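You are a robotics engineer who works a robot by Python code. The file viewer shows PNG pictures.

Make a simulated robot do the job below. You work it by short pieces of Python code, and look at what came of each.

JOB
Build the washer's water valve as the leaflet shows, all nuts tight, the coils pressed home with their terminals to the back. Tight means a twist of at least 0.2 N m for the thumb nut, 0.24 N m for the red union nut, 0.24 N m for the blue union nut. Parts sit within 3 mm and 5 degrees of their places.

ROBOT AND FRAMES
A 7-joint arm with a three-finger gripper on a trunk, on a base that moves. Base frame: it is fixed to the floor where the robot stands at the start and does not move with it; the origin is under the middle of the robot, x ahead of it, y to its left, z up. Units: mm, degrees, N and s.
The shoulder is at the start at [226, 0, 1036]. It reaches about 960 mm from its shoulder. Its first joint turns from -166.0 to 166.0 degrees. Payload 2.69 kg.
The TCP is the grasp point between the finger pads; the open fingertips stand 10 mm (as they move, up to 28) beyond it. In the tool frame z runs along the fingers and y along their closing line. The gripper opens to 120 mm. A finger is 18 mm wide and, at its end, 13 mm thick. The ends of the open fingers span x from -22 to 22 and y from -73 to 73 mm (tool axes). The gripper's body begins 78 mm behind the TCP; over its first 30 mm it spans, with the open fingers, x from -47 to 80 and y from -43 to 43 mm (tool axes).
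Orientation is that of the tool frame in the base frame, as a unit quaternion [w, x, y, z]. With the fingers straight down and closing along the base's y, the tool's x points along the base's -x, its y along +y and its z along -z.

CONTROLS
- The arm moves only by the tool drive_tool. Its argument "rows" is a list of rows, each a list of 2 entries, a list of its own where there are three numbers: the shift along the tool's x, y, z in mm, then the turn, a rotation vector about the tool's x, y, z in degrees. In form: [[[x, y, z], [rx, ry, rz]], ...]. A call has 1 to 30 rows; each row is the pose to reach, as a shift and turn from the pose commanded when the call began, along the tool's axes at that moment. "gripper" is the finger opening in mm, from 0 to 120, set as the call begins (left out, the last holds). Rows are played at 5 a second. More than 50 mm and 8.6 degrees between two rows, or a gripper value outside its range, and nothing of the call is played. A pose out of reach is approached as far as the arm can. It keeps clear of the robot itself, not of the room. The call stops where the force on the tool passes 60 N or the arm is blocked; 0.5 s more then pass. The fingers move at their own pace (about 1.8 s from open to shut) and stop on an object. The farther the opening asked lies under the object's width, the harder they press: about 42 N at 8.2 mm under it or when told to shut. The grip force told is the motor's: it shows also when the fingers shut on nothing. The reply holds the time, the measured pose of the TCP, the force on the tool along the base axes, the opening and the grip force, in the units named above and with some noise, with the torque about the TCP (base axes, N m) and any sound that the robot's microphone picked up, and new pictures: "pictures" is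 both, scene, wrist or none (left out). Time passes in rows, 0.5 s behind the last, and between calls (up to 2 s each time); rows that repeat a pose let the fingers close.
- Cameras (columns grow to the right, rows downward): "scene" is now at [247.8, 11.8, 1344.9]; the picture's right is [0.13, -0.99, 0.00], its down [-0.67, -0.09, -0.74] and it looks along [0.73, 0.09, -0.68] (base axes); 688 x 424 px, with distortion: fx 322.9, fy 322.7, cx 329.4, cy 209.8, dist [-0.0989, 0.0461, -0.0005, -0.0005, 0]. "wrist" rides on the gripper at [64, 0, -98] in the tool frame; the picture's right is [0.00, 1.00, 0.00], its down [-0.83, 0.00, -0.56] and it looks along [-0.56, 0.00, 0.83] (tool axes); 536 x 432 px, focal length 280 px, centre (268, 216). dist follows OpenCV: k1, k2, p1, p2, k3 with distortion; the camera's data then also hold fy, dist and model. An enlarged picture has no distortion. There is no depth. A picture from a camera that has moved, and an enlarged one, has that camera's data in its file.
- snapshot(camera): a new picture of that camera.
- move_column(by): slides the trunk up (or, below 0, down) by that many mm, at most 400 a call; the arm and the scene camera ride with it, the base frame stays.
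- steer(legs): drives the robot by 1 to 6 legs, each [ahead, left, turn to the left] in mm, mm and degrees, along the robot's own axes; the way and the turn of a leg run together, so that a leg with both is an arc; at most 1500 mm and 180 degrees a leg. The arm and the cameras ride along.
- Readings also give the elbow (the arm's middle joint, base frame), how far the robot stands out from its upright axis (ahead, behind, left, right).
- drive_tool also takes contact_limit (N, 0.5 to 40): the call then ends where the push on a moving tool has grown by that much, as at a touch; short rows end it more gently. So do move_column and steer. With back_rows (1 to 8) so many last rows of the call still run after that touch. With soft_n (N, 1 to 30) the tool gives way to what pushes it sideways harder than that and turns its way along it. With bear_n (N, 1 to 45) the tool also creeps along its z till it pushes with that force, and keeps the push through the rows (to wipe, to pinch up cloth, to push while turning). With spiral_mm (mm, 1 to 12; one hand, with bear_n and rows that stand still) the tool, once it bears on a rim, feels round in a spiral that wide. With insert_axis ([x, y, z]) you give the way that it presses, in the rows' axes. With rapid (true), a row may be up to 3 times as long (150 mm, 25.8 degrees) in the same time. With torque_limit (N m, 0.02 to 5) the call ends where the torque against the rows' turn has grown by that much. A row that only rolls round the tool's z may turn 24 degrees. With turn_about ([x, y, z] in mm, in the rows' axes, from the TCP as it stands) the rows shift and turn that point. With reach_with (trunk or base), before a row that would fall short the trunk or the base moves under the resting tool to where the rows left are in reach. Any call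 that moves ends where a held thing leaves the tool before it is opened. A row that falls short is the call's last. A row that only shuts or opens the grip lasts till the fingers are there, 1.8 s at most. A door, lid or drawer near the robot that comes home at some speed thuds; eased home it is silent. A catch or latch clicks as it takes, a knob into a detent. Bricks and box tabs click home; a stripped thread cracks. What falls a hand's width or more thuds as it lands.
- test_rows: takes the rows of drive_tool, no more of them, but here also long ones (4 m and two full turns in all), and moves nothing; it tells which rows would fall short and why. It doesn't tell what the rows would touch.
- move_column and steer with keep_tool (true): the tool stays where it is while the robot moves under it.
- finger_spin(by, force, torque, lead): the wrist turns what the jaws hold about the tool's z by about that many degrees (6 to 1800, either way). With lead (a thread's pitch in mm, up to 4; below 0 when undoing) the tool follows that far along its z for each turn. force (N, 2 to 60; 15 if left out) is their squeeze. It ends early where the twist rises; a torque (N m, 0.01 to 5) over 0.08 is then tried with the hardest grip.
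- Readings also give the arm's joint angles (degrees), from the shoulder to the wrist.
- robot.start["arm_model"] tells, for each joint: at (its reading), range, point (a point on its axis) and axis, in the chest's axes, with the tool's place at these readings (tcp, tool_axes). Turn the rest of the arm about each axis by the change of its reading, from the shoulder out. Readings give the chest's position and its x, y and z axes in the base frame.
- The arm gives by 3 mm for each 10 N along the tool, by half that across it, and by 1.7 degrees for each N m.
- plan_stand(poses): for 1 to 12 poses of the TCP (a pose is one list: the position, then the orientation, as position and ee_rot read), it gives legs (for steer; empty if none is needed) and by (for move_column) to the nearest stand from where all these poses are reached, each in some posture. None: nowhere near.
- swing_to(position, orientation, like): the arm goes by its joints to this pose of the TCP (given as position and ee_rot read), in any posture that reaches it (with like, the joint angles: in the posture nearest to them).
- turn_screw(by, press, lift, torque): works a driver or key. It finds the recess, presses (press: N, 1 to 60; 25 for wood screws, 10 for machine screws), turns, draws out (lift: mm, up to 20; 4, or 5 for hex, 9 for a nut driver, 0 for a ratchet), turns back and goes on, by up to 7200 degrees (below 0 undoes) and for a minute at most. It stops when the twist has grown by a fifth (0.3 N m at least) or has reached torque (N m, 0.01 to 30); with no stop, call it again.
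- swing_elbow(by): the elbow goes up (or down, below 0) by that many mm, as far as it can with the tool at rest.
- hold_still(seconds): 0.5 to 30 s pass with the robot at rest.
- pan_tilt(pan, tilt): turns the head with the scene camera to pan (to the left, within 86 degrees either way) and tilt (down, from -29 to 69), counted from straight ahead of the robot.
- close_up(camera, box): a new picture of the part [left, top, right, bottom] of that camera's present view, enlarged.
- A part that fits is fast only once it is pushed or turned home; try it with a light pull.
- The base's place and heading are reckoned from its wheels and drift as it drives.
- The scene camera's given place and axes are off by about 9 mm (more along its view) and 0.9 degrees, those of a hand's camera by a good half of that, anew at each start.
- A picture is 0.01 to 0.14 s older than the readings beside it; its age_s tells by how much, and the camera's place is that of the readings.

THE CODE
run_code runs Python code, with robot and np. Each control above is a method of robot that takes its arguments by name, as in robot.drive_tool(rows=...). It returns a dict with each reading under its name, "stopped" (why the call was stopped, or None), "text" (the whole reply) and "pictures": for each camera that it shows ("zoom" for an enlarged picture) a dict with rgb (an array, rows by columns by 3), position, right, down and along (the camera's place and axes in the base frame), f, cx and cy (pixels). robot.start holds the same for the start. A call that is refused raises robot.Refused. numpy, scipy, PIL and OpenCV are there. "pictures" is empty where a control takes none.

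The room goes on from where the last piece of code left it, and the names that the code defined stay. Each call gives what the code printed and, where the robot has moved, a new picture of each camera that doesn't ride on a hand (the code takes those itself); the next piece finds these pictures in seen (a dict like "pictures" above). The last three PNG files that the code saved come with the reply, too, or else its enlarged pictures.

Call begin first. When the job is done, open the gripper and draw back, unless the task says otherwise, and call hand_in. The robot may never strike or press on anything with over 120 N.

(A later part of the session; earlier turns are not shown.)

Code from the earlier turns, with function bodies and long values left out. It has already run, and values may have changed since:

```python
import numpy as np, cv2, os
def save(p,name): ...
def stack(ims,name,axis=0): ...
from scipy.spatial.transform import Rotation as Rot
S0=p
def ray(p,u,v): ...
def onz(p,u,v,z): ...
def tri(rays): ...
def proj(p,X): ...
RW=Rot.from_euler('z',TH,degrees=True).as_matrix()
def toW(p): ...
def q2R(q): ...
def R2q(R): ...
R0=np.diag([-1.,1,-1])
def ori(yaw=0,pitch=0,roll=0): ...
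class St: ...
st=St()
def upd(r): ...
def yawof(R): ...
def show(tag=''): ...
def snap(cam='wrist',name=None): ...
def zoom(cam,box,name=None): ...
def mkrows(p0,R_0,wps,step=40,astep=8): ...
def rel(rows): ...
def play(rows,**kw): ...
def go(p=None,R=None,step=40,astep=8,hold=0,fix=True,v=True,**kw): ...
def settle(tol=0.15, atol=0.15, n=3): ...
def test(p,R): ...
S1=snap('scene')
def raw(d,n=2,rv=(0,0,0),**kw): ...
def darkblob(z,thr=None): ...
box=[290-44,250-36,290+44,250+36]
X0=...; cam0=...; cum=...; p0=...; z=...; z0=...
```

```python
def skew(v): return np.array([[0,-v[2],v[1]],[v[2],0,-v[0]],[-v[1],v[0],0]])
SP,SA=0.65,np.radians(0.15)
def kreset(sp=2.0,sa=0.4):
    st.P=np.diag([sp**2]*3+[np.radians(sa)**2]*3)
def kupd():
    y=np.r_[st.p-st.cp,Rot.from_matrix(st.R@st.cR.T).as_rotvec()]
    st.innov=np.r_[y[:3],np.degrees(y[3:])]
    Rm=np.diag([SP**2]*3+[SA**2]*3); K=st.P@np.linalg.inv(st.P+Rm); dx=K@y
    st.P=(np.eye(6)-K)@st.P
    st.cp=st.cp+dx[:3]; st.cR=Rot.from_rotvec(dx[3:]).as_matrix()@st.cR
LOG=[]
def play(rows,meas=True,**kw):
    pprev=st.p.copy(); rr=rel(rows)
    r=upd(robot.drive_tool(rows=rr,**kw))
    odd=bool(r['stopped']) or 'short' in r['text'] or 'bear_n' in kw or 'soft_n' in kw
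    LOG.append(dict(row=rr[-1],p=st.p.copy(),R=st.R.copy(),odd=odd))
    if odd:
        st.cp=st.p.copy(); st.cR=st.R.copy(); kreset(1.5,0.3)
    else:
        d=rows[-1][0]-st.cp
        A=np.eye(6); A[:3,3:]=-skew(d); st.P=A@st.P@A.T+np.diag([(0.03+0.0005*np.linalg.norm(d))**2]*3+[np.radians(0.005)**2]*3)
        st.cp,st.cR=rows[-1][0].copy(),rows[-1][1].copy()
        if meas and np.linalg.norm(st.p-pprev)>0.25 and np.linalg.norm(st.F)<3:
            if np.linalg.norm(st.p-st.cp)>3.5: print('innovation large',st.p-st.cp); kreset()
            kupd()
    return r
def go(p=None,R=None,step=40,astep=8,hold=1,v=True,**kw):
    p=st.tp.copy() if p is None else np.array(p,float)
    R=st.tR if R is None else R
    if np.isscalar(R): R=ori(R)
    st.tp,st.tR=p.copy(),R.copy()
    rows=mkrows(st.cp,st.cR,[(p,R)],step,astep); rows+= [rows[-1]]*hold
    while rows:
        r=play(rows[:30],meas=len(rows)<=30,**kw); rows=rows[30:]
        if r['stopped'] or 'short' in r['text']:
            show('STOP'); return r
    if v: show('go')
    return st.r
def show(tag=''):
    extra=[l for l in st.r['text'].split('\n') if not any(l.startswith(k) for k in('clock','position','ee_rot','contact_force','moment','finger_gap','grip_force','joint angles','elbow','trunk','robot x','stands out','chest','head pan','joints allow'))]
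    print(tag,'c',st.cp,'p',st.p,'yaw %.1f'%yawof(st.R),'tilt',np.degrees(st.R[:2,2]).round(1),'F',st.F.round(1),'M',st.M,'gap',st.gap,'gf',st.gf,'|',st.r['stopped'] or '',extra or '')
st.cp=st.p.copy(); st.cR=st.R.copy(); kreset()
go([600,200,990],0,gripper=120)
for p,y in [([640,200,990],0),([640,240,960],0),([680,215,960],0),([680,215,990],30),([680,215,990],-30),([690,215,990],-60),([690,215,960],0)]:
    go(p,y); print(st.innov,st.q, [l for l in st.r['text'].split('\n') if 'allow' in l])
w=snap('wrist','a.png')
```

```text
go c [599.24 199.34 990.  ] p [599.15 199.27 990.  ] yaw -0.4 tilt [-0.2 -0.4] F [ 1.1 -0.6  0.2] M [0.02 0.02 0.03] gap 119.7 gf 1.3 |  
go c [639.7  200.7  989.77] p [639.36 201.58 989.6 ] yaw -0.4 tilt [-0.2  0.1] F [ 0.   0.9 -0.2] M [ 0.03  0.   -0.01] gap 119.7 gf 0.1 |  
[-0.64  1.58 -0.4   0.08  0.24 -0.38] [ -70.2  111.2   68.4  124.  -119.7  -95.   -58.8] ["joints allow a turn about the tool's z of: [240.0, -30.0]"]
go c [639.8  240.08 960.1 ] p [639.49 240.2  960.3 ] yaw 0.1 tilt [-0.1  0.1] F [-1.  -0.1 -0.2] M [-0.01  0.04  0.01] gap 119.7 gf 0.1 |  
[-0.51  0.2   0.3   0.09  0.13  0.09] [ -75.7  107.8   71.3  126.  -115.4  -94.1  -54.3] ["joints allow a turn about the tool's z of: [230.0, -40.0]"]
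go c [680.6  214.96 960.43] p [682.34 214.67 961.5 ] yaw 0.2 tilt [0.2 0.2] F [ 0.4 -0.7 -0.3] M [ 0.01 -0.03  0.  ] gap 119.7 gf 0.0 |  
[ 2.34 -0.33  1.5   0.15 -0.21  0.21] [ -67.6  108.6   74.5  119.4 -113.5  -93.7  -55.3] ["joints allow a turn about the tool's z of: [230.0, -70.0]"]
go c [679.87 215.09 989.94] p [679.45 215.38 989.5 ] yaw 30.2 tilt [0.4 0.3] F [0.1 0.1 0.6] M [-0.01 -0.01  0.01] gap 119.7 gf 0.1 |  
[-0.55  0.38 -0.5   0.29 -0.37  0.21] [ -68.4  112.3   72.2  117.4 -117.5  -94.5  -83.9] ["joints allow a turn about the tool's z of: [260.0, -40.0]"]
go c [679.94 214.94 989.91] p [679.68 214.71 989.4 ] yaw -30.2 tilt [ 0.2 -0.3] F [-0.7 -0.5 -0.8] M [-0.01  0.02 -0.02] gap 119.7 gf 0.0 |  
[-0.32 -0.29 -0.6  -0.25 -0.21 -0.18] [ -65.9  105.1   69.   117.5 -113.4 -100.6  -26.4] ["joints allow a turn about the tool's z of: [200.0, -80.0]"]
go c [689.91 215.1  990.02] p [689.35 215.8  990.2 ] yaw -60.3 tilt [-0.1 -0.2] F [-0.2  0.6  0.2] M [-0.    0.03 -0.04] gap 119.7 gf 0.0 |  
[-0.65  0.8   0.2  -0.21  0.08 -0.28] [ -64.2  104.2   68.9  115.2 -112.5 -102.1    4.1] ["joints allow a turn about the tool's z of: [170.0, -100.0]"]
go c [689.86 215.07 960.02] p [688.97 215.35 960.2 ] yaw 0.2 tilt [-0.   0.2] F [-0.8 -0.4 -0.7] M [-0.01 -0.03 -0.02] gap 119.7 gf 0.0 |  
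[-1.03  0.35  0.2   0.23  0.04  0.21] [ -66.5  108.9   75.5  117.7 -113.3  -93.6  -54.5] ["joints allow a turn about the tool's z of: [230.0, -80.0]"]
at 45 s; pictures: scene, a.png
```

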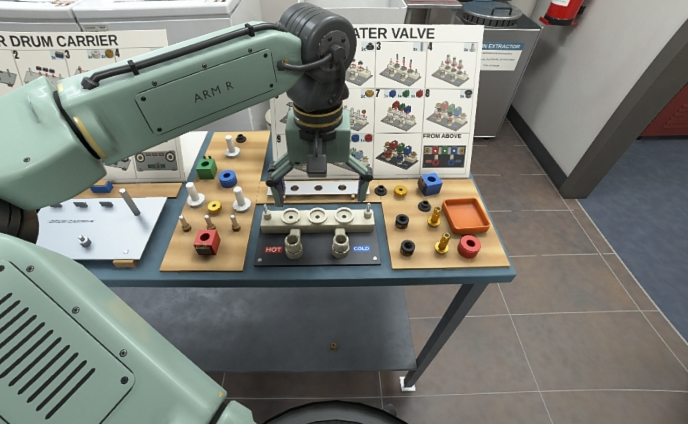

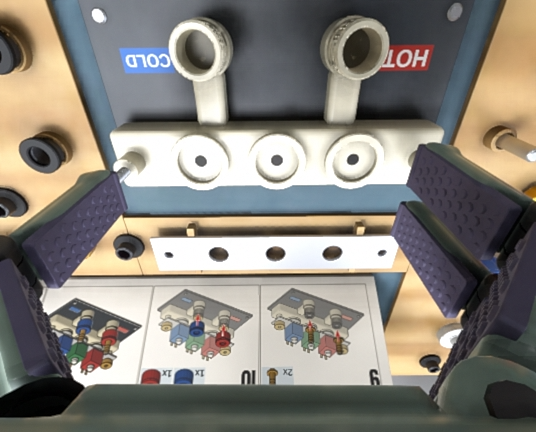

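```python
SA=np.radians(0.23)
HE=dict(t=np.array([64.,0,-98]),R=None,fs=1.0)
al=np.array([-0.5567,0,0.8307]); rt=np.array([0,1.,0]); dn=np.cross(al,rt); 
HE['R']=np.c_[rt,dn,al]; print(HE['R'])
def fixcam(p):
    p=dict(p); p['raw']={k:p[k] for k in('position','right','down','along','f')}
    Rc=st.cR@HE['R']; p['position']=st.cp+st.cR@HE['t']; p['right'],p['down'],p['along']=Rc.T; p['f']=p['f']*HE['fs']; p['cp']=st.cp.copy(); p['cR']=st.cR.copy(); return p
def wsnap(name=None): return fixcam(snap('wrist',name))
def wcam():
    Rc=st.cR@HE['R']
    return dict(position=st.cp+st.cR@HE['t'],right=Rc[:,0],down=Rc[:,1],along=Rc[:,2],f=280.3*HE['fs'],cx=268.,cy=216.)
def wzoom(X=None,half=44.7,name=None,uv=None):
    u,v=proj(wcam(),X) if uv is None else uv
    hh=half*432/536
    u=min(max(u,half),536-half); v=min(max(v,hh),432-hh)
    return fixcam(zoom('wrist',[u-half,v-hh,u+half,v+hh],name))
def blob(z,uv,thr=100,rad=70,dark=True):
    g=cv2.cvtColor(z['rgb'],cv2.COLOR_RGB2GRAY)
    m=((g<thr) if dark else (g>thr)).astype(np.uint8); n,l,s,c=cv2.connectedComponentsWithStats(m)
    best=None
    for i in range(1,n):
        if s[i,4]<150 or s[i,4]>15000: continue
        cn=max(cv2.findContours((l==i).astype(np.uint8),cv2.RETR_EXTERNAL,cv2.CHAIN_APPROX_NONE)[0],key=len)
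        if len(cn)<10: continue
        e=cv2.fitEllipse(cn); ar=np.pi*(e[1][0]+1)*(e[1][1]+1)/4
        d=np.hypot(*(c[i]-uv))
        if abs(ar/s[i,4]-1)<0.06 and min(e[1])/max(e[1])>0.5 and d<rad and (best is None or d<best[0]): best=(d,c[i],e)
    return best
w=wsnap()
D=np.array([onz(w,u,v,877) for u,v in [(353,159),(277,160),(201,160)]]); print(D)
OBS=[]
def collect():
    out=[]
    for k in range(3):
        u,v=proj(wcam(),D[k])
        if not(30<u<506 and 25<v<370): continue
        z=wzoom(D[k]); b=blob(z,proj(z,D[k]),rad=110)
        if b: OBS.append(dict(k=k,log=len(LOG)-1,cp=st.cp.copy(),cR=st.cR.copy(),xy=(b[1]-[z['cx'],z['cy']])/z['raw']['f'],raw=z['raw'])); out.append((k,(b[1]-proj(z,D[k])).round(0)))
    print(out); return z
z=collect(); print({k:v for k,v in z.items() if k!='rgb'})
L0=len(LOG)
for p,y in [([660,215,960],0),([630,215,1000],0),([690,250,950],0),([690,180,950],0),([700,215,1020],0),([680,215,960],35),([680,215,960],-35),([700,230,980],-70),([700,200,980],70),([690,215,950],0)]:
    r=go(p,y,v=False); collect()
print(RW.T@st.r['elbow'])
```

```text
[[ 0.   -0.83 -0.56]
 [ 1.    0.    0.  ]
 [ 0.   -0.56  0.83]]
[[700.21 273.28 877.  ]
 [700.95 221.29 877.  ]
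 [700.96 169.18 877.  ]]
[(0, array([-1.,  3.])), (1, array([-1.,  1.])), (2, array([-1.,  6.]))]
{'position': array([ 625.87,  214.99, 1058.03]), 'right': array([-0.,  1.,  0.]), 'down': array([0.83, 0.  , 0.56]), 'along': array([ 0.56,  0.  , -0.83]), 'f': 1680.6, 'cx': 669.7, 'cy': 551.7, 'age_s': 0.12, 'raw': {'position': array([ 624.98,  214.  , 1059.2 ]), 'right': array([-0.01,  1.  ,  0.  ]), 'down': array([0.83, 0.01, 0.56]), 'along': array([ 0.56,  0.01, -0.83]), 'f': 1680.6}, 'cp': array([689.86, 215.07, 960.02]), 'cR': array([[-1., -0., -0.],
       [-0.,  1.,  0.],
       [ 0.,  0., -1.]])}
[(0, array([-1., 14.])), (1, array([ 1., 15.])), (2, array([ 4., 20.]))]
[(0, array([-11.,  16.])), (1, array([-4., 16.])), (2, array([ 4., 20.]))]
[(0, array([-18.,  -8.])), (1, array([-24.,  -7.])), (2, array([-27.,  -0.]))]
[(1, array([29., 16.])), (2, array([29., 21.]))]
[(0, array([ -1., -14.])), (1, array([  5., -15.])), (2, array([ 12., -10.]))]
[(0, array([-9., 14.])), (1, array([-8., 16.])), (2, array([-9., 25.]))]
[(0, array([13., -1.])), (1, array([ 9., -1.])), (2, array([11.,  3.]))]
[(0, array([-17., -36.])), (1, array([-15., -29.])), (2, array([ -8., -23.]))]
[(0, array([-9., 17.])), (1, array([-12.,  24.])), (2, array([-20.,  37.]))]
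[(0, array([14., 10.])), (1, array([10., 10.])), (2, array([ 8., 17.]))]
[ 468.64  491.47 1121.7 ]
at 61 s; pictures: scene, 144_zoom.png, 145_zoom.png, 146_zoom.png
```

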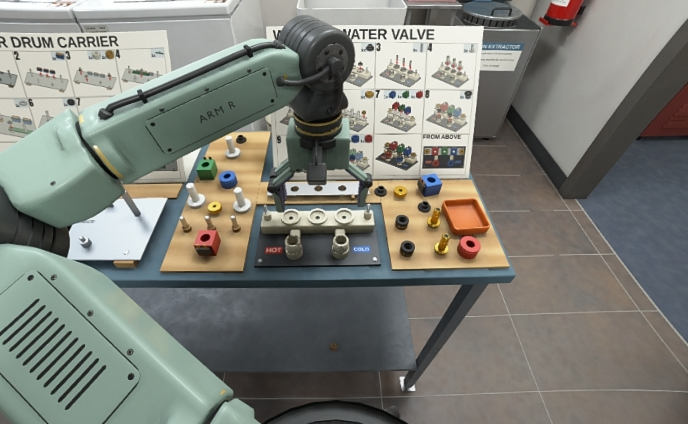

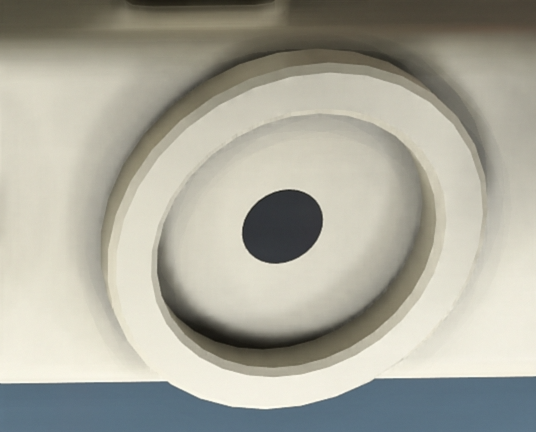

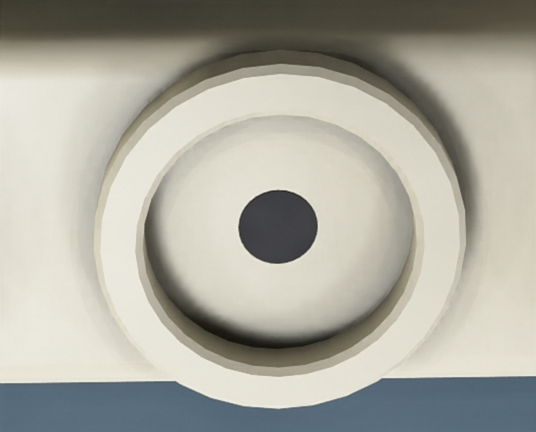

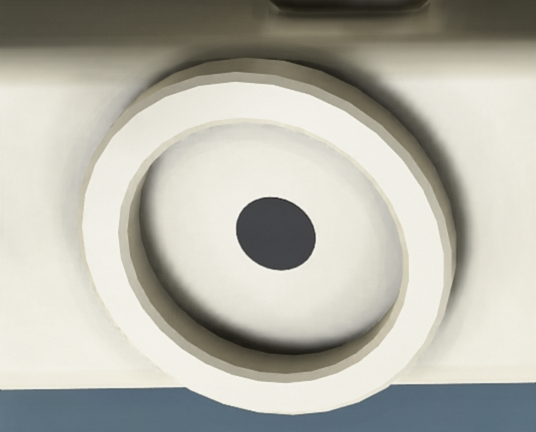

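```python
for p,R in [([690,215,985],ori(0,18,0)),([690,215,985],ori(0,-18,0)),([690,215,995],ori(0,0,15)),([690,215,995],ori(0,0,-15)),([690,215,960],ori(0))]:
    r=go(p,R,v=False); collect()
from scipy.optimize import least_squares
i0=OBS[0]['log']
print([l['odd'] for l in LOG])
def chain(p,R,i0):
    out={i0:(p,R)}
    for i in range(i0+1,len(LOG)):
        d,rv=LOG[i]['row']; p=p+R@np.array(d); R=R@Rot.from_rotvec(np.radians(rv)).as_matrix(); out[i]=(p,R)
    return out
HR0=np.c_[rt,dn,al]
def unpack(x):
    return x[:3],HR0@Rot.from_rotvec(x[3:6]).as_matrix(),x[6:15].reshape(3,3),chain(x[15:18],Rot.from_rotvec(x[18:21]).as_matrix()@R0,i0),x[21]
def res(x,parts=False):
    t,Rh,Dd,ch,fs=unpack(x); a=[];b=[]
    for o in OBS:
        p,R=ch[o['log']]; c=(R@Rh).T@(Dd[o['k']]-p-R@t); a+=list((fs*c[:2]/c[2]-o['xy'])*c[2]/0.1)
    for i,(p,R) in ch.items():
        b+=list((p-LOG[i]['p'])/0.65)+list(Rot.from_matrix(R@LOG[i]['R'].T).as_rotvec()/SA)
    if parts: return np.array(a).reshape(-1,2)*0.1,np.array(b).reshape(-1,6)
    return np.r_[a,b,(fs-1)/0.002]
x0=np.r_[64,0,-98,0,0,0,D.ravel(),OBS[0]['cp'],0,0,0,1]
s=least_squares(res,x0,x_scale='jac'); t,Rh,Dd,ch,fs=unpack(s.x)
a,b=res(s.x,True); print(t,np.degrees(s.x[3:6]),Dd,fs); print(a.std(0),b.std(0)); print(np.c_[[o['log'] for o in OBS],a])
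sd=np.sqrt(np.diag(np.linalg.inv(s.jac.T@s.jac))); print(sd[:3],np.degrees(sd[3:6]))
print(ch[len(LOG)-1][0],st.cp)
```

```text
[(0, array([  0., -21.])), (1, array([  1., -19.])), (2, array([  2., -12.]))]
[(0, array([11., 14.])), (1, array([16., 13.])), (2, array([24., 19.]))]
[(0, array([-14.,  -1.])), (1, array([-9.,  1.])), (2, array([-4.,  8.]))]
[(0, array([ 7., -7.])), (1, array([11., -9.])), (2, array([19., -5.]))]
[(0, array([7., 8.])), (1, array([6., 9.])), (2, array([ 7., 16.]))]
[False, False, False, False, False, False, False, False, False, False, False, False, False, False, False, False, False, False, False, False, False, False, False]
[ 58.78   0.96 -96.54] [-0.22  0.69 -1.04] [[698.89 272.45 890.15]
 [700.76 224.2  889.95]
 [702.52 175.89 890.03]] 0.9941491017807561
[0.33 0.43] [0.96 0.82 1.15 0.86 0.53 0.57]
[[ 7.    0.52  0.04]
 [ 7.    0.39  0.21]
 [ 7.    0.41  0.39]
 [ 8.   -0.53  0.55]
 [ 8.   -0.52  0.46]
 [ 8.   -0.41  0.41]
 [ 9.   -0.44 -0.01]
 [ 9.   -0.47 -0.08]
 [ 9.   -0.44 -0.09]
 [10.   -0.06  0.9 ]
 [10.    0.14  0.85]
 [10.    0.35  0.81]
 [11.    0.12 -0.1 ]
 [11.    0.03 -0.02]
 [12.    0.14  0.09]
 [12.   -0.05  0.24]
 [12.   -0.27  0.35]
 [13.   -0.01  0.34]
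 [13.   -0.11  0.35]
 [13.   -0.22  0.37]
 [14.   -0.05 -0.74]
 [14.   -0.06 -0.57]
 [14.   -0.02 -0.45]
 [15.   -0.01  0.41]
 [15.    0.06  0.33]
 [15.    0.05  0.25]
 [16.   -0.23 -0.24]
 [16.    0.05 -0.2 ]
 [16.    0.38 -0.24]
 [17.   -0.51 -0.5 ]
 [17.   -0.32 -0.51]
 [17.   -0.22 -0.52]
 [18.   -0.1   0.23]
 [18.   -0.03  0.24]
 [18.    0.01  0.18]
 [19.   -0.3  -0.06]
 [19.   -0.33 -0.09]
 [19.   -0.35 -0.1 ]
 [20.    0.51  0.23]
 [20.    0.35  0.05]
 [20.    0.18 -0.16]
 [21.    0.67 -0.68]
 [21.    0.67 -0.49]
 [21.    0.7  -0.33]
 [22.    0.19 -0.64]
 [22.    0.12 -0.69]
 [22.    0.04 -0.73]]
[0.19 0.15 0.3 ] [0.04 0.04 0.03]
[689.91 215.11 960.02] [689.97 215.03 960.02]
at 68 s; pictures: scene, 165_zoom.png, 166_zoom.png, 167_zoom.png
```

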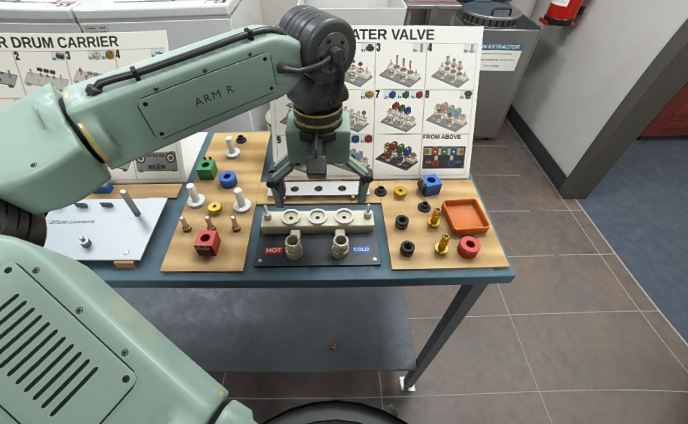

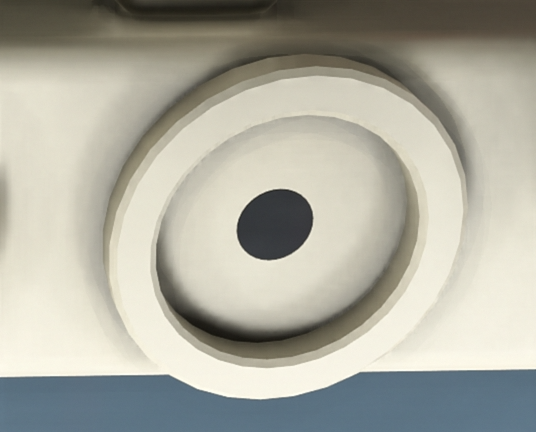

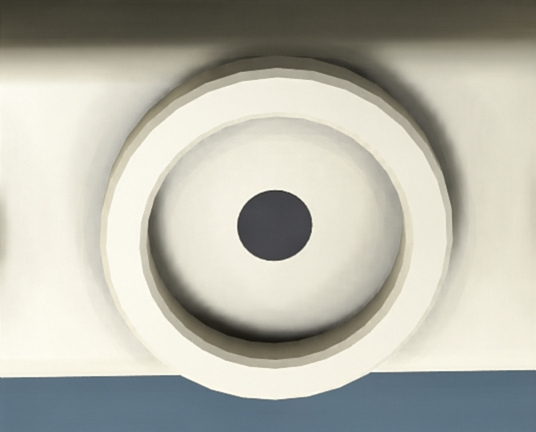

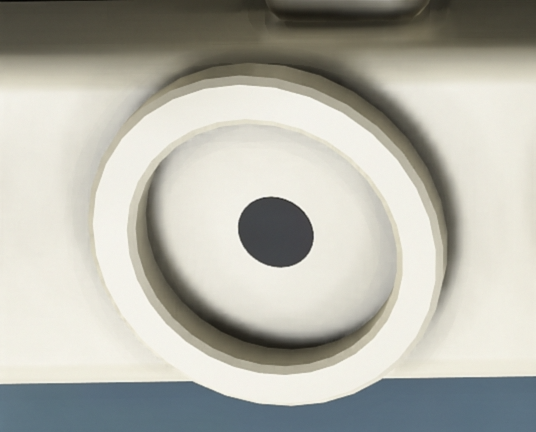

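```python
HE['t']=t; HE['R']=Rh; HE['fs']=fs; D=Dd.copy()
st.cp,st.cR=ch[len(LOG)-1]
def szoom(X,half=57.4,name=None):
    u,v=proj(st.S,X); hh=half*420/688
    return zoom('scene',[u-half,v-hh,u+half,v+hh],name)
st.S=snap('scene')
go([600,120,1000],-90,gripper=8)
ims=[szoom(st.cp)['rgb']]
go(None,0); ims.append(szoom(st.cp)['rgb'])
stack(ims,'a.png',1)
ims=[]; FZ={}
for g in [8,20,35]:
    go(gripper=g,hold=3); z=wzoom(uv=(268,180),half=80); FZ[g]=z; ims.append(z['rgb'])
stack(ims,'b.png',1)
```

```text
go c [599.91 119.98 999.91] p [599.19 119.61 999.2 ] yaw -90.3 tilt [ 0.3 -0. ] F [-1.1 -0.2  0.3] M [ 0.03 -0.03  0.01] gap 8.5 gf 0.1 |  
go c [ 599.98  120.07 1000.02] p [ 599.69  120.94 1000.  ] yaw 0.3 tilt [-0.2 -0.2] F [-0.6 -0.2  0.4] M [ 0.01  0.03 -0.01] gap 8.5 gf 0.1 |  
go c [ 599.95  120.07 1000.04] p [ 599.4   120.84 1000.3 ] yaw 0.1 tilt [-0.2 -0. ] F [ 0.3  0.2 -0.1] M [ 0.01 -0.01 -0.01] gap 8.5 gf 0.0 |  ['mean force: [0.44, 0.01, 0.18]']
go c [ 600.  120. 1000.] p [ 599.4   120.84 1000.3 ] yaw 0.1 tilt [-0.2 -0. ] F [-0.6 -0.  -0.7] M [0.01 0.04 0.  ] gap 20.1 gf 0.1 |  ['mean force: [-0.11, 0.01, 0.07]']
go c [ 600.  120. 1000.] p [ 599.4   120.84 1000.3 ] yaw 0.1 tilt [-0.2 -0. ] F [ 0.5 -0.3 -0.1] M [ 0.02 -0.02 -0.01] gap 35.0 gf 0.1 |  ['mean force: [0.1, -0.01, 0.07]']
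at 77 s; pictures: scene, a.png, b.png
```

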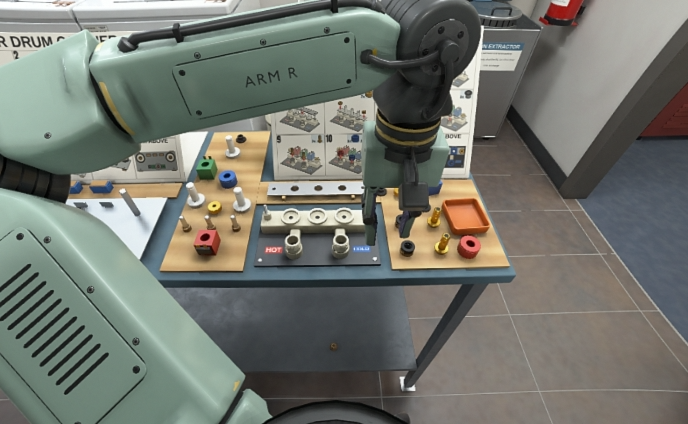

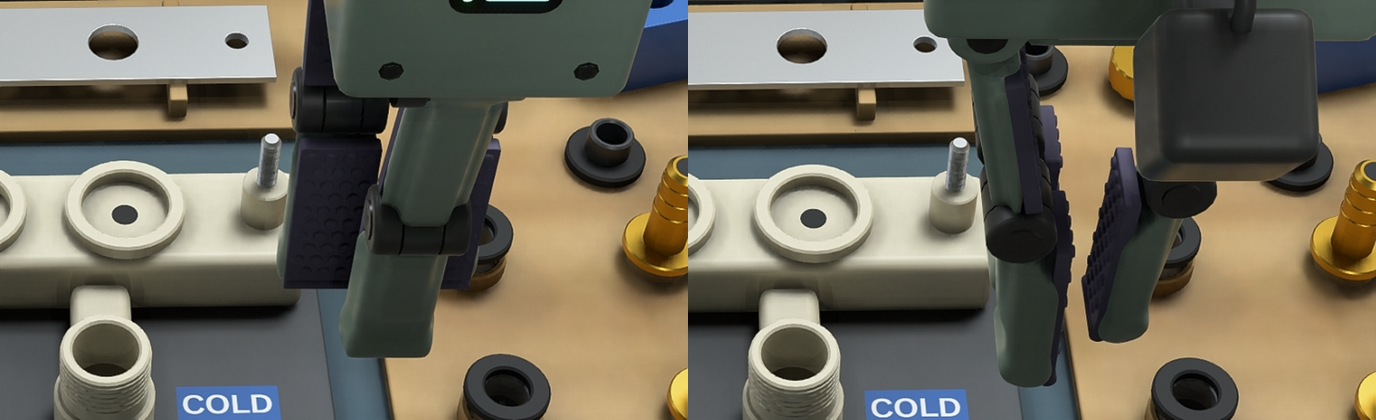

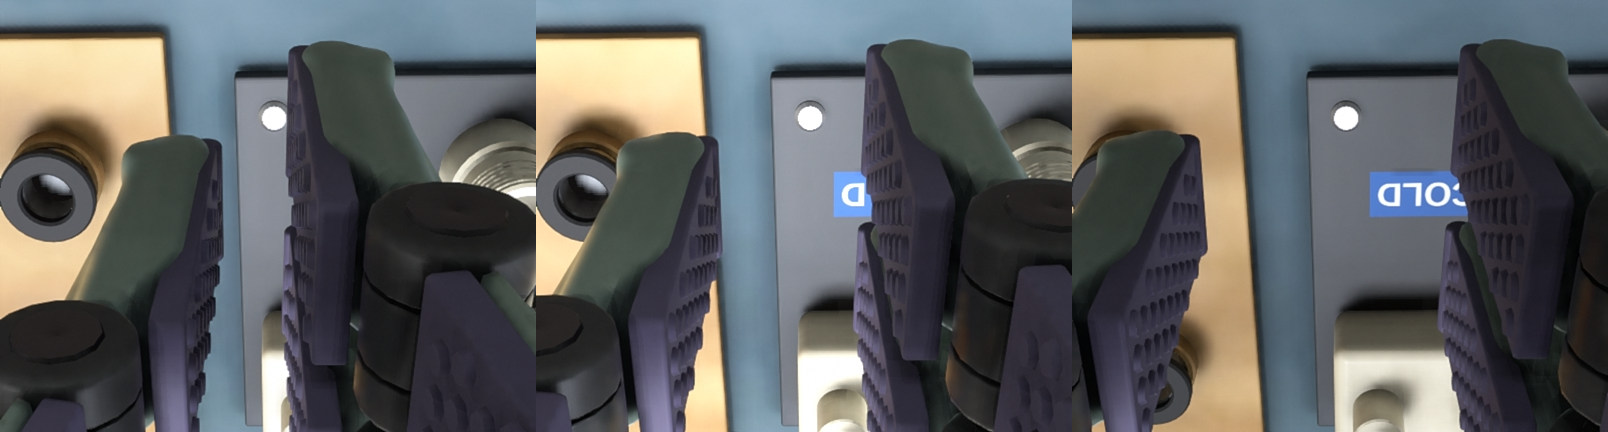

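```python
def tray(z,u,v):
    o,d=ray(z,u,v); return z['cR'].T@(o-z['cp']),z['cR'].T@d
for g,pts in {35:[(128,137,9),(135,250,-9),(390,46,22),(380,196,4),(372,224,-4),(367,328,-22)],8:[(221,141,9),(223,250,-9),(290,47,22),(287,195,4),(285,228,-4),(283,330,-22)]}.items():
    for u,v,x in pts:
        o,d=tray(FZ[g],u,v); print(g,o+d*(x-o[0])/d[0], o+d*(28-o[2])/d[2])
go([620,160,1000],90,gripper=8)
ims=[szoom(st.cp)['rgb']]
go(None,-75,gripper=50,hold=4); ims.append(szoom(st.cp)['rgb'])
stack(ims,'a.png',1)
go(None,0)
```

```text
35 [  9.   -17.33  25.8 ] [  8.11 -17.66  28.  ]
35 [ -9.   -17.46  26.26] [ -9.96 -17.72  28.  ]
35 [22.   17.83 26.84] [21.66 17.99 28.  ]
35 [ 4.   17.35 19.13] [-0.2 18.6 28. ]
35 [-4.   17.61 26.46] [-4.79 17.82 28.  ]
35 [-22.    18.29  25.95] [-23.35  18.58  28.  ]
8 [ 9.   -4.45 25.06] [ 7.8  -4.58 28.  ]
8 [-9.   -4.34 26.78] [-9.67 -4.39 28.  ]
8 [22.    4.61 25.46] [21.23  4.69 28.  ]
8 [ 4.    4.71 18.87] [-0.34  5.01 28.  ]
8 [-4.    4.78 24.65] [-5.73  4.89 28.  ]
8 [-22.     5.05  24.95] [-24.03   5.15  28.  ]
go c [619.99 160.02 999.99] p [619.83 160.36 999.9 ] yaw 90.2 tilt [-0.3  0.2] F [ 0.7 -0.6 -0.6] M [-0.    0.01 -0.02] gap 7.6 gf 0.0 |  
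go c [ 619.97  159.98 1000.04] p [ 619.61  159.76 1000.4 ] yaw -75.0 tilt [-0.1 -0.2] F [ 0.7 -0.1  0.4] M [0.02 0.05 0.01] gap 49.7 gf 0.1 |  ['mean force: [0.27, 0.07, 0.13]']
go c [ 620.09  159.92 1000.02] p [ 621.17  158.92 1000.3 ] yaw 0.2 tilt [ 0.  -0.1] F [-0.1 -0.3 -0.9] M [0.02 0.01 0.01] gap 49.7 gf 0.0 |
at 87 s; pictures: scene, a.png
```

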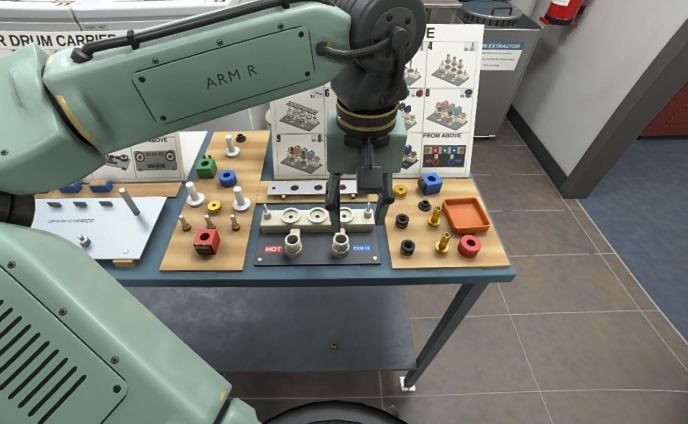

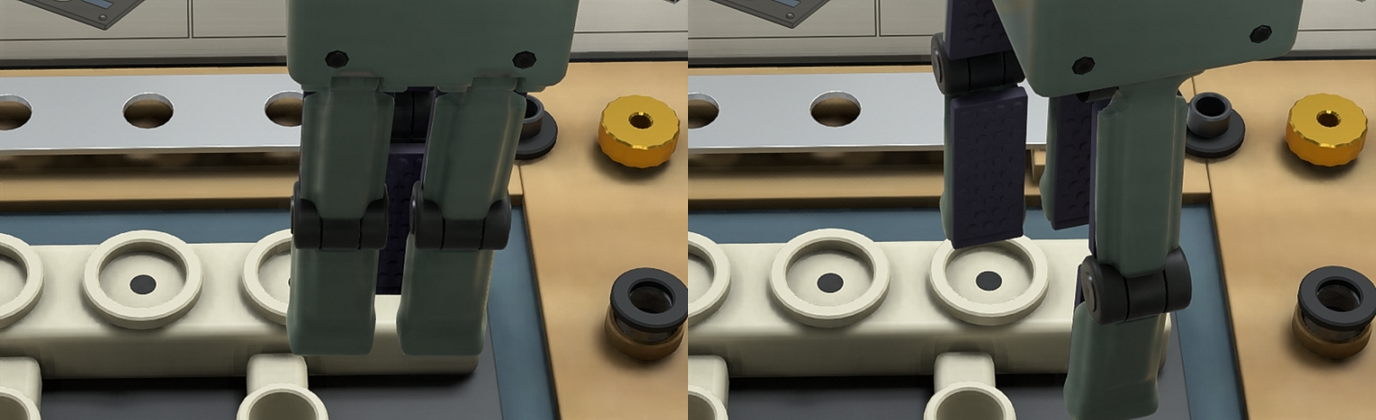

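```python
S0w=toW(S0)
for n,a_,b_ in [('W TL',(389,53),(267,25)),('W TR',(608,85),(480,24)),('W BR',(549,235),(469,177)),('W BL',(359,180),(274,181)),('D TR',(314,41),(166,30)),('D BR',(297,166),(181,182))]:
    print(n,tri([ray(S0w,*a_),ray(S1,*b_)]))
SV={}
go([660,30,985],0,gripper=120); SV['r1']=wsnap()
go([720,30,985],0); SV['r2']=wsnap()
stack([SV['r1']['rgb'],SV['r2']['rgb']],'a.png',1)
go([660,420,1000],0); SV['l1']=wsnap()
go([760,420,1000],0); SV['l2']=wsnap(); print(RW.T@st.r['elbow'],st.q)
stack([SV['l1']['rgb'],SV['l2']['rgb']],'b.png',1)
```

```text
W TL (array([1025.97,  321.47, 1109.35]), [1.02, 1.02])
W TR (array([1104.89, -157.04, 1092.92]), [0.28, 0.28])
W BR (array([ 865.71, -139.12,  834.47]), [2.59, 2.59])
W BL (array([833.59, 310.73, 853.13]), [6.1, 6.1])
D TR (array([1108.04,  574.39, 1082.96]), [4.54, 4.54])
D BR (array([1016.16,  624.43,  685.42]), [17.88, 17.88])
go c [659.93  30.02 984.97] p [659.2  30.2 984.6] yaw 0.2 tilt [ 0.  -0.2] F [-0.3 -0.7  0.3] M [-0.    0.03  0.01] gap 120.0 gf 0.1 |  
go c [719.95  29.96 985.04] p [719.54  29.56 985.3 ] yaw 0.1 tilt [-0.1 -0.2] F [-0.4  0.2  0.4] M [-0.01 -0.    0.01] gap 120.0 gf 0.0 |  
go c [660.01 419.8  999.9 ] p [660.08 418.83 999.6 ] yaw 0.1 tilt [ 0.  -0.1] F [0.1 0.3 0.2] M [ 0.05 -0.02 -0.04] gap 120.0 gf 0.0 |  
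go c [759.94 419.9  999.87] p [759.66 419.33 999.4 ] yaw 0.1 tilt [-0.1 -0.1] F [ 0.1 -0.1  0.1] M [0.03 0.   0.01] gap 120.0 gf 0.0 |  
[ 418.34  508.22 1150.2 ] [ -73.3  107.    77.6   89.6 -107.4 -102.   -20.2]
at 93 s; pictures: scene, a.png, b.png
```

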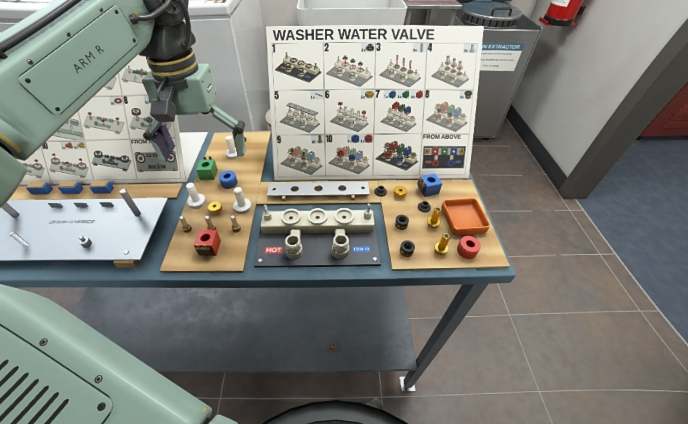

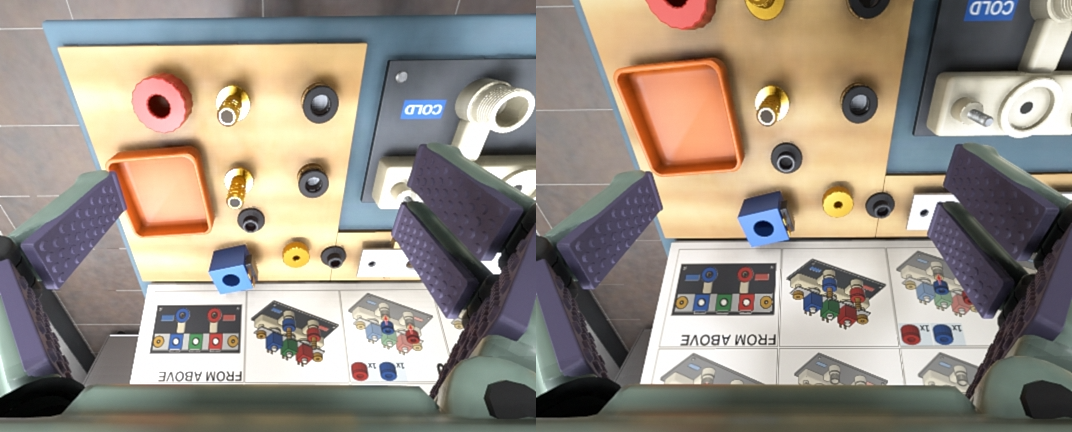

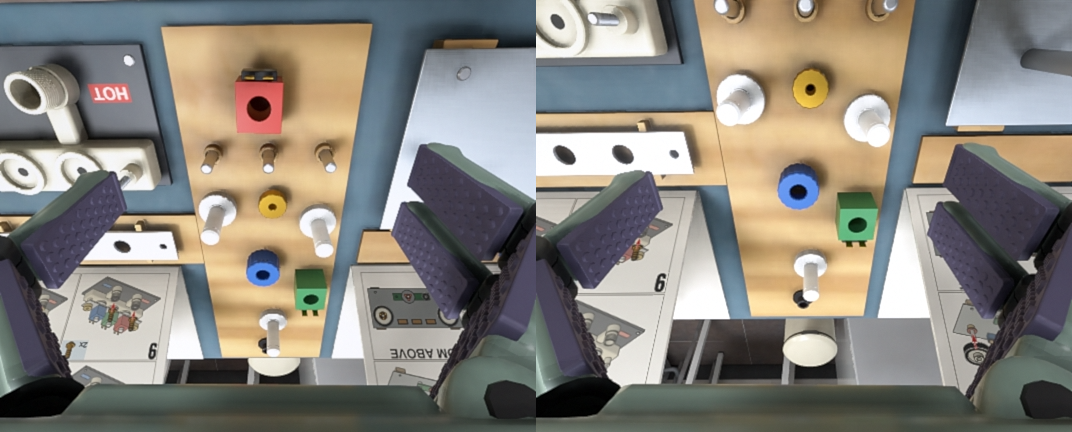

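```python
for n,a_,b_ in [('redNut',(158,106),(677,-3)),('tail2',(235,203),(767,117)),('filt2',(313,184),(859,105)),('diaA',(249,226),(786,163)),('diaB',(334,263),(881,211)),('ynutR',(295,257),(838,204)),('blueC',(231,281),(763,229)),('leafBR',(151,284),(672,243)),('plateholeR',(372,264),(924,212)),('tray',(138,234),(655,174))]:
    print(n,tri([ray(SV['r1'],*a_),ray(SV['r2'],b_[0]-536,b_[1])]))
for n,a_,b_ in [('pinM',(268,169),(806,8)),('ynutL',(272,206),(810,89)),('tubeR',(210,238),(728,115)),('tubeL',(324,250),(879,136)),('blueN',(263,274),(798,191)),('green',(311,299),(857,225)),('tubeF',(273,352),(811,296)),('leafBL',(180,266),(691,193)),('dleafBR',(352,266),(907,189)),('plateholeL',(163,246),(674,154)),('plateh1',(122,246),(623,154)),('matcorner',(323,357),(865,317))]:
    print(n,tri([ray(SV['l1'],*a_),ray(SV['l2'],b_[0]-536,b_[1])]))
print('far dia',onz(SV['l2'],801-536,299,860))
```

```text
redNut (array([648.03, -43.78, 877.47]), [0.96, 0.96])
tail2 (array([705.81,   9.66, 910.69]), [0.11, 0.11])
filt2 (array([703.82,  69.14, 882.71]), [0.0, 0.0])
diaA (array([747.8 ,  18.05, 880.89]), [0.84, 0.84])
diaB (array([788.52,  98.95, 883.39]), [0.0, 0.0])
ynutR (array([783.53,  61.55, 881.35]), [0.64, 0.64])
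blueC (array([796.32,   0.83, 901.31]), [0.07, 0.07])
leafBR (array([841.  , -95.37, 866.89]), [1.07, 1.07])
plateholeR (array([788.4 , 135.55, 883.98]), [0.16, 0.16])
tray (array([759.44, -84.4 , 880.52]), [0.35, 0.35])
pinM (array([691.77, 422.22, 897.49]), [0.47, 0.47])
ynutL (array([737.84, 426.67, 877.58]), [0.72, 0.72])
tubeR (array([748.07, 374.49, 913.8 ]), [0.92, 0.92])
tubeL (array([759.9 , 472.45, 912.59]), [0.32, 0.32])
blueN (array([817.07, 419.16, 886.7 ]), [0.96, 0.96])
green (array([846.75, 472.4 , 893.93]), [0.87, 0.87])
tubeF (array([921.19, 433.1 , 912.04]), [0.55, 0.55])
leafBL (array([833.85, 319.51, 861.9 ]), [4.14, 4.14])
dleafBR (array([825.63, 521.57, 863.44]), [0.46, 0.46])
plateholeL (array([790.2 , 315.71, 875.92]), [0.83, 0.83])
plateh1 (array([790.99, 273.59, 876.18]), [0.81, 0.81])
matcorner (array([1032.92,  515.27,  854.26]), [2.37, 2.37])
far dia [989.3  423.24 860.  ]
at 93 s; pictures: none, as the robot has not moved
```

```python
from scipy.ndimage import map_coordinates, gaussian_filter
def projN(z,X):
    X=np.atleast_2d(X)-z['position']; c=np.c_[X@z['right'],X@z['down'],X@z['along']]
    return np.c_[z['cx']+z['f']*c[:,0]/c[:,2],z['cy']+z['f']*c[:,1]/c[:,2]]
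def circ(c,r,a): return np.c_[c[0]+r*np.cos(a),c[1]+r*np.sin(a),np.full(len(a),c[2])]
def arc(z,c,which,n=72):
    d=np.array(z['position'][:2])-c[:2]; a0=np.arctan2(d[1],d[0])
    if which=='all': return np.linspace(0,2*np.pi,n,endpoint=False)
    if which=='near': return a0+np.radians(np.linspace(-80,80,n//2))
    if which=='far': return a0+np.pi+np.radians(np.linspace(-80,80,n//2))
    return a0+np.radians(np.linspace(which[0],which[1],n//2))
def edges(z,c,r,which,win,pol=0):
    if 'sm' not in z: z['sm']=gaussian_filter(np.sqrt(z['rgb'].astype(float)+8)*16,(1,1,0))
    a=arc(z,c,which); p=projN(z,circ(c,r,a)); t=projN(z,circ(c,r,a+0.01))-p; t/=np.linalg.norm(t,axis=1)[:,None]
    nn=np.c_[t[:,1],-t[:,0]]; nn*=np.sign(np.sum(nn*(p-projN(z,c)),1))[:,None]
    s=np.arange(-win-1,win+1.01,0.5); pts=p[:,None]+nn[:,None]*s[None,:,None]
    v=np.stack([map_coordinates(z['sm'][...,k],[pts[...,1],pts[...,0]],order=1,mode='nearest') for k in range(3)],-1)
    g=v[:,2:]-v[:,:-2]; g=np.linalg.norm(g,axis=2) if pol==0 else pol*g.sum(2)/1.7
    k=g.argmax(1); gm=g.max(1); e=p+nn*s[1:-1][k][:,None]
    h,w=z['rgb'].shape[:2]; ok=(gm>2.5)&(k>0)&(k<g.shape[1]-1)&(e[:,0]>2)&(e[:,0]<w-3)&(e[:,1]>2)&(e[:,1]<h-3)
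    return e[ok]
def back(z,e,h):
    d=np.outer((e[:,0]-z['cx'])/z['f'],z['right'])+np.outer((e[:,1]-z['cy'])/z['f'],z['down'])+z['along']
    return z['position']+d*((h-z['position'][2])/d[:,2])[:,None]
def fitc(zs,c,r,which='all',pol=0,wins=(14,8,4,3),fixz=False,fixr=False,v=True):
    x=np.r_[c,r].astype(float); free=[0,1]+([] if fixz else [2])+([] if fixr else [3])
    for win in wins:
        E=[edges(z,x[:3],x[3],which,win,pol) for z in zs]
        def f(y):
            xx=x.copy(); xx[free]=y
            return np.concatenate([np.linalg.norm(back(z,e,xx[2])[:,:2]-xx[:2],axis=1)-xx[3] for z,e in zip(zs,E) if len(e)])
        s=least_squares(f,x[free],loss='soft_l1',f_scale=0.12); x[free]=s.x
    if v: print('fit',x,'n',[len(e) for e in E],'med res %.2f'%np.median(abs(s.fun)))
    return x
def over(z,circs=(),pts=()):
    im=z['rgb'].copy()
    for x in circs:
        for q in projN(z,circ(x[:3],x[3],np.linspace(0,2*np.pi,48,endpoint=False))): cv2.circle(im,(int(q[0]*4),int(q[1]*4)),4,(0,255,0),-1,cv2.LINE_AA,2)
    for X in pts:
        q=projN(z,X)[0]; cv2.drawMarker(im,(int(round(q[0])),int(round(q[1]))),(255,0,255),cv2.MARKER_CROSS,9,1)
    return im
def orbit(X,zt,yaws=(-45,45,0),half=44.7,off=0,**kw):
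    zs=[]
    for y in yaws:
        o=ori(y)[:,0]*off
        go([X[0]+o[0],X[1]+o[1],zt],y,v=False,hold=2,**kw); zs.append(wzoom(X,half))
    return zs
go([720,200,1000],0,v=False,gripper=70)
zA=orbit([748,18,875],960)
stack([z['rgb'] for z in zA],'a.png',1)
```

```text
at 101 s; pictures: scene, a.png
```

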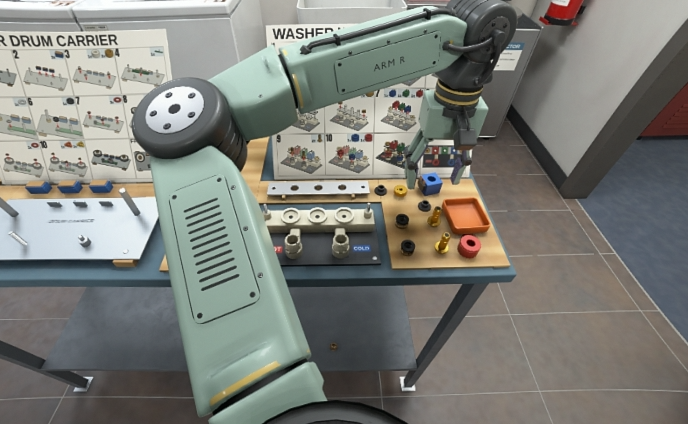

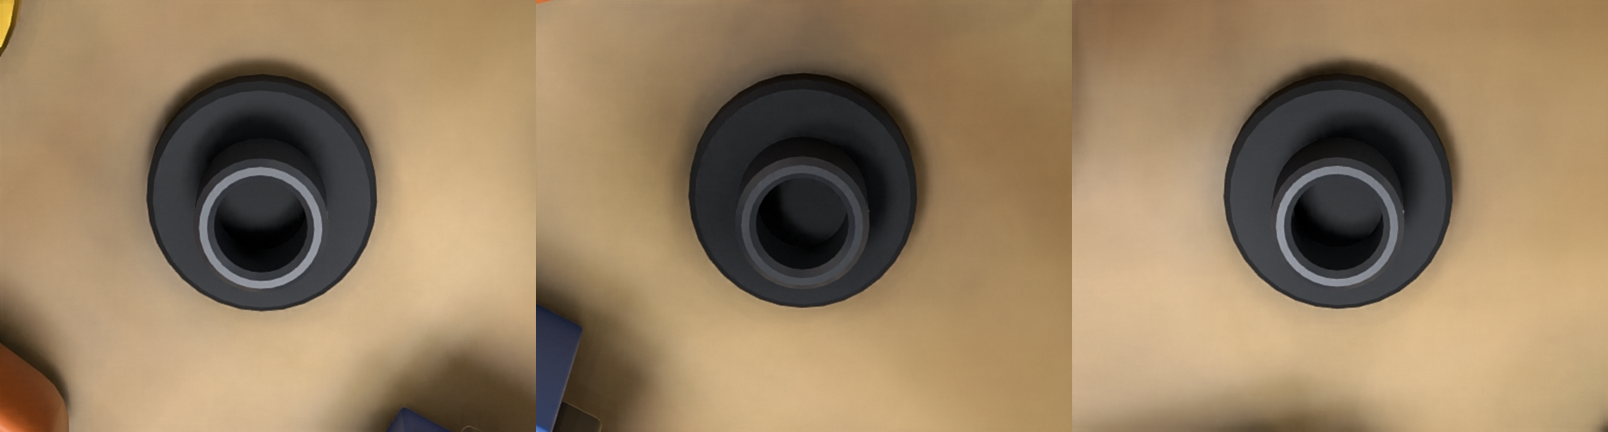

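```python
def tp(zs,uvs,W=536):
    x,e=tri([ray(z,u-W*i,v) for i,(z,(u,v)) in enumerate(zip(zs,uvs)) if u is not None]); print('tri',x,e); return x
c=tp(zA,[(261,228),(802,224),(1337,226)])
c1=fitc(zA,c,6.4,wins=(4,3),pol=-1); c2=fitc(zA,c,5.5,wins=(4,3),pol=1)
c3=fitc(zA,c1[:3]-[0,0,9],12,'far',pol=1,wins=(8,4,3))
c4=fitc(zA,c1[:3]-[0,0,12],12,'near',pol=1,wins=(8,4,3))
stack([over(z,[c1,c3,c4]) for z in zA],'a.png',1)
```

```text
tri [747.66  17.57 879.28] [0.19, 0.15, 0.14]
fit [747.63  17.61 879.84   6.54] n [59, 50, 72] med res 0.07
fit [747.29  17.7  880.63   5.64] n [72, 57, 72] med res 0.09
fit [747.62  17.55 870.05  12.8 ] n [36, 36, 36] med res 0.12
fit [747.82  17.64 866.26  12.77] n [22, 36, 36] med res 0.07
at 101 s; pictures: a.png
```

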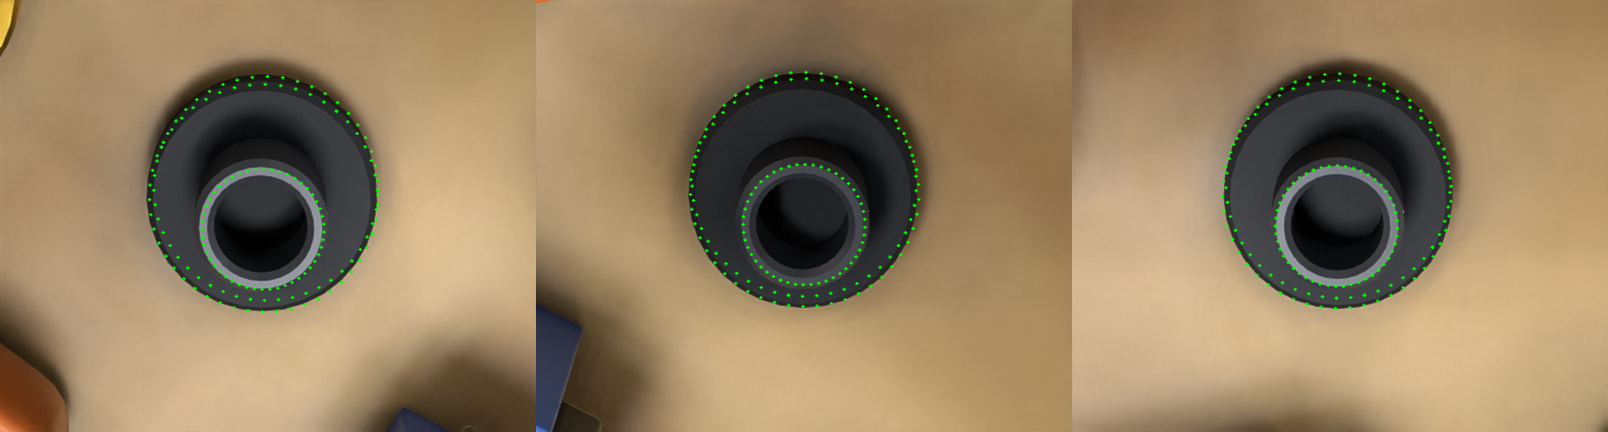

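```python
go([730,100,975],0,v=False)
ZS={0:[],1:[],2:[]}; ZST={0:[],1:[]}; ZIN={0:[],1:[]}
stud=[np.array([697.3,314,925]),np.array([704,134,925])]
for y in (-45,45,0):
    go([700.7,224,975],y,v=False,hold=2,gripper=120)
    for k in range(3): ZS[k].append(wzoom(D[k]))
    for k in range(2): ZST[k].append(wzoom(stud[k]))
SE=[]
for k in range(3):
    c0=fitc(ZS[k],D[k],4,pol=1); c1=fitc(ZS[k],c0[:3]+[0,0,6],13.5,pol=0,wins=(8,4,3)); c2=fitc(ZS[k],c0[:3]+[0,0,5],18.5,'far',pol=-1,wins=(8,4,3)); SE.append([c0,c1,c2])
stack([over(z,SE[1]) for z in ZS[1]],'a.png',1)
stack([over(z,pts=[stud[0]]) for z in ZST[0]],'b.png',1)
stack([over(z,pts=[stud[1]]) for z in ZST[1]],'c.png',1)
```

```text
fit [698.3  270.67 893.36   3.89] n [72, 72, 48] med res 0.05
fit [698.3  270.7  897.89  13.16] n [72, 69, 46] med res 0.06
fit [698.57 270.78 897.88  17.66] n [27, 34, 35] med res 0.10
fit [700.11 223.34 892.91   3.91] n [72, 72, 72] med res 0.11
fit [700.19 223.46 896.96  13.29] n [50, 70, 72] med res 0.05
fit [700.38 223.49 896.84  18.01] n [33, 32, 24] med res 0.07
fit [701.81 175.97 893.3    3.9 ] n [46, 48, 72] med res 0.11
fit [702.1  176.19 898.17  13.44] n [61, 50, 52] med res 0.13
fit [702.65 175.39 897.5   17.66] n [34, 10, 13] med res 0.11
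at 109 s; pictures: scene, a.png, b.png, c.png
```

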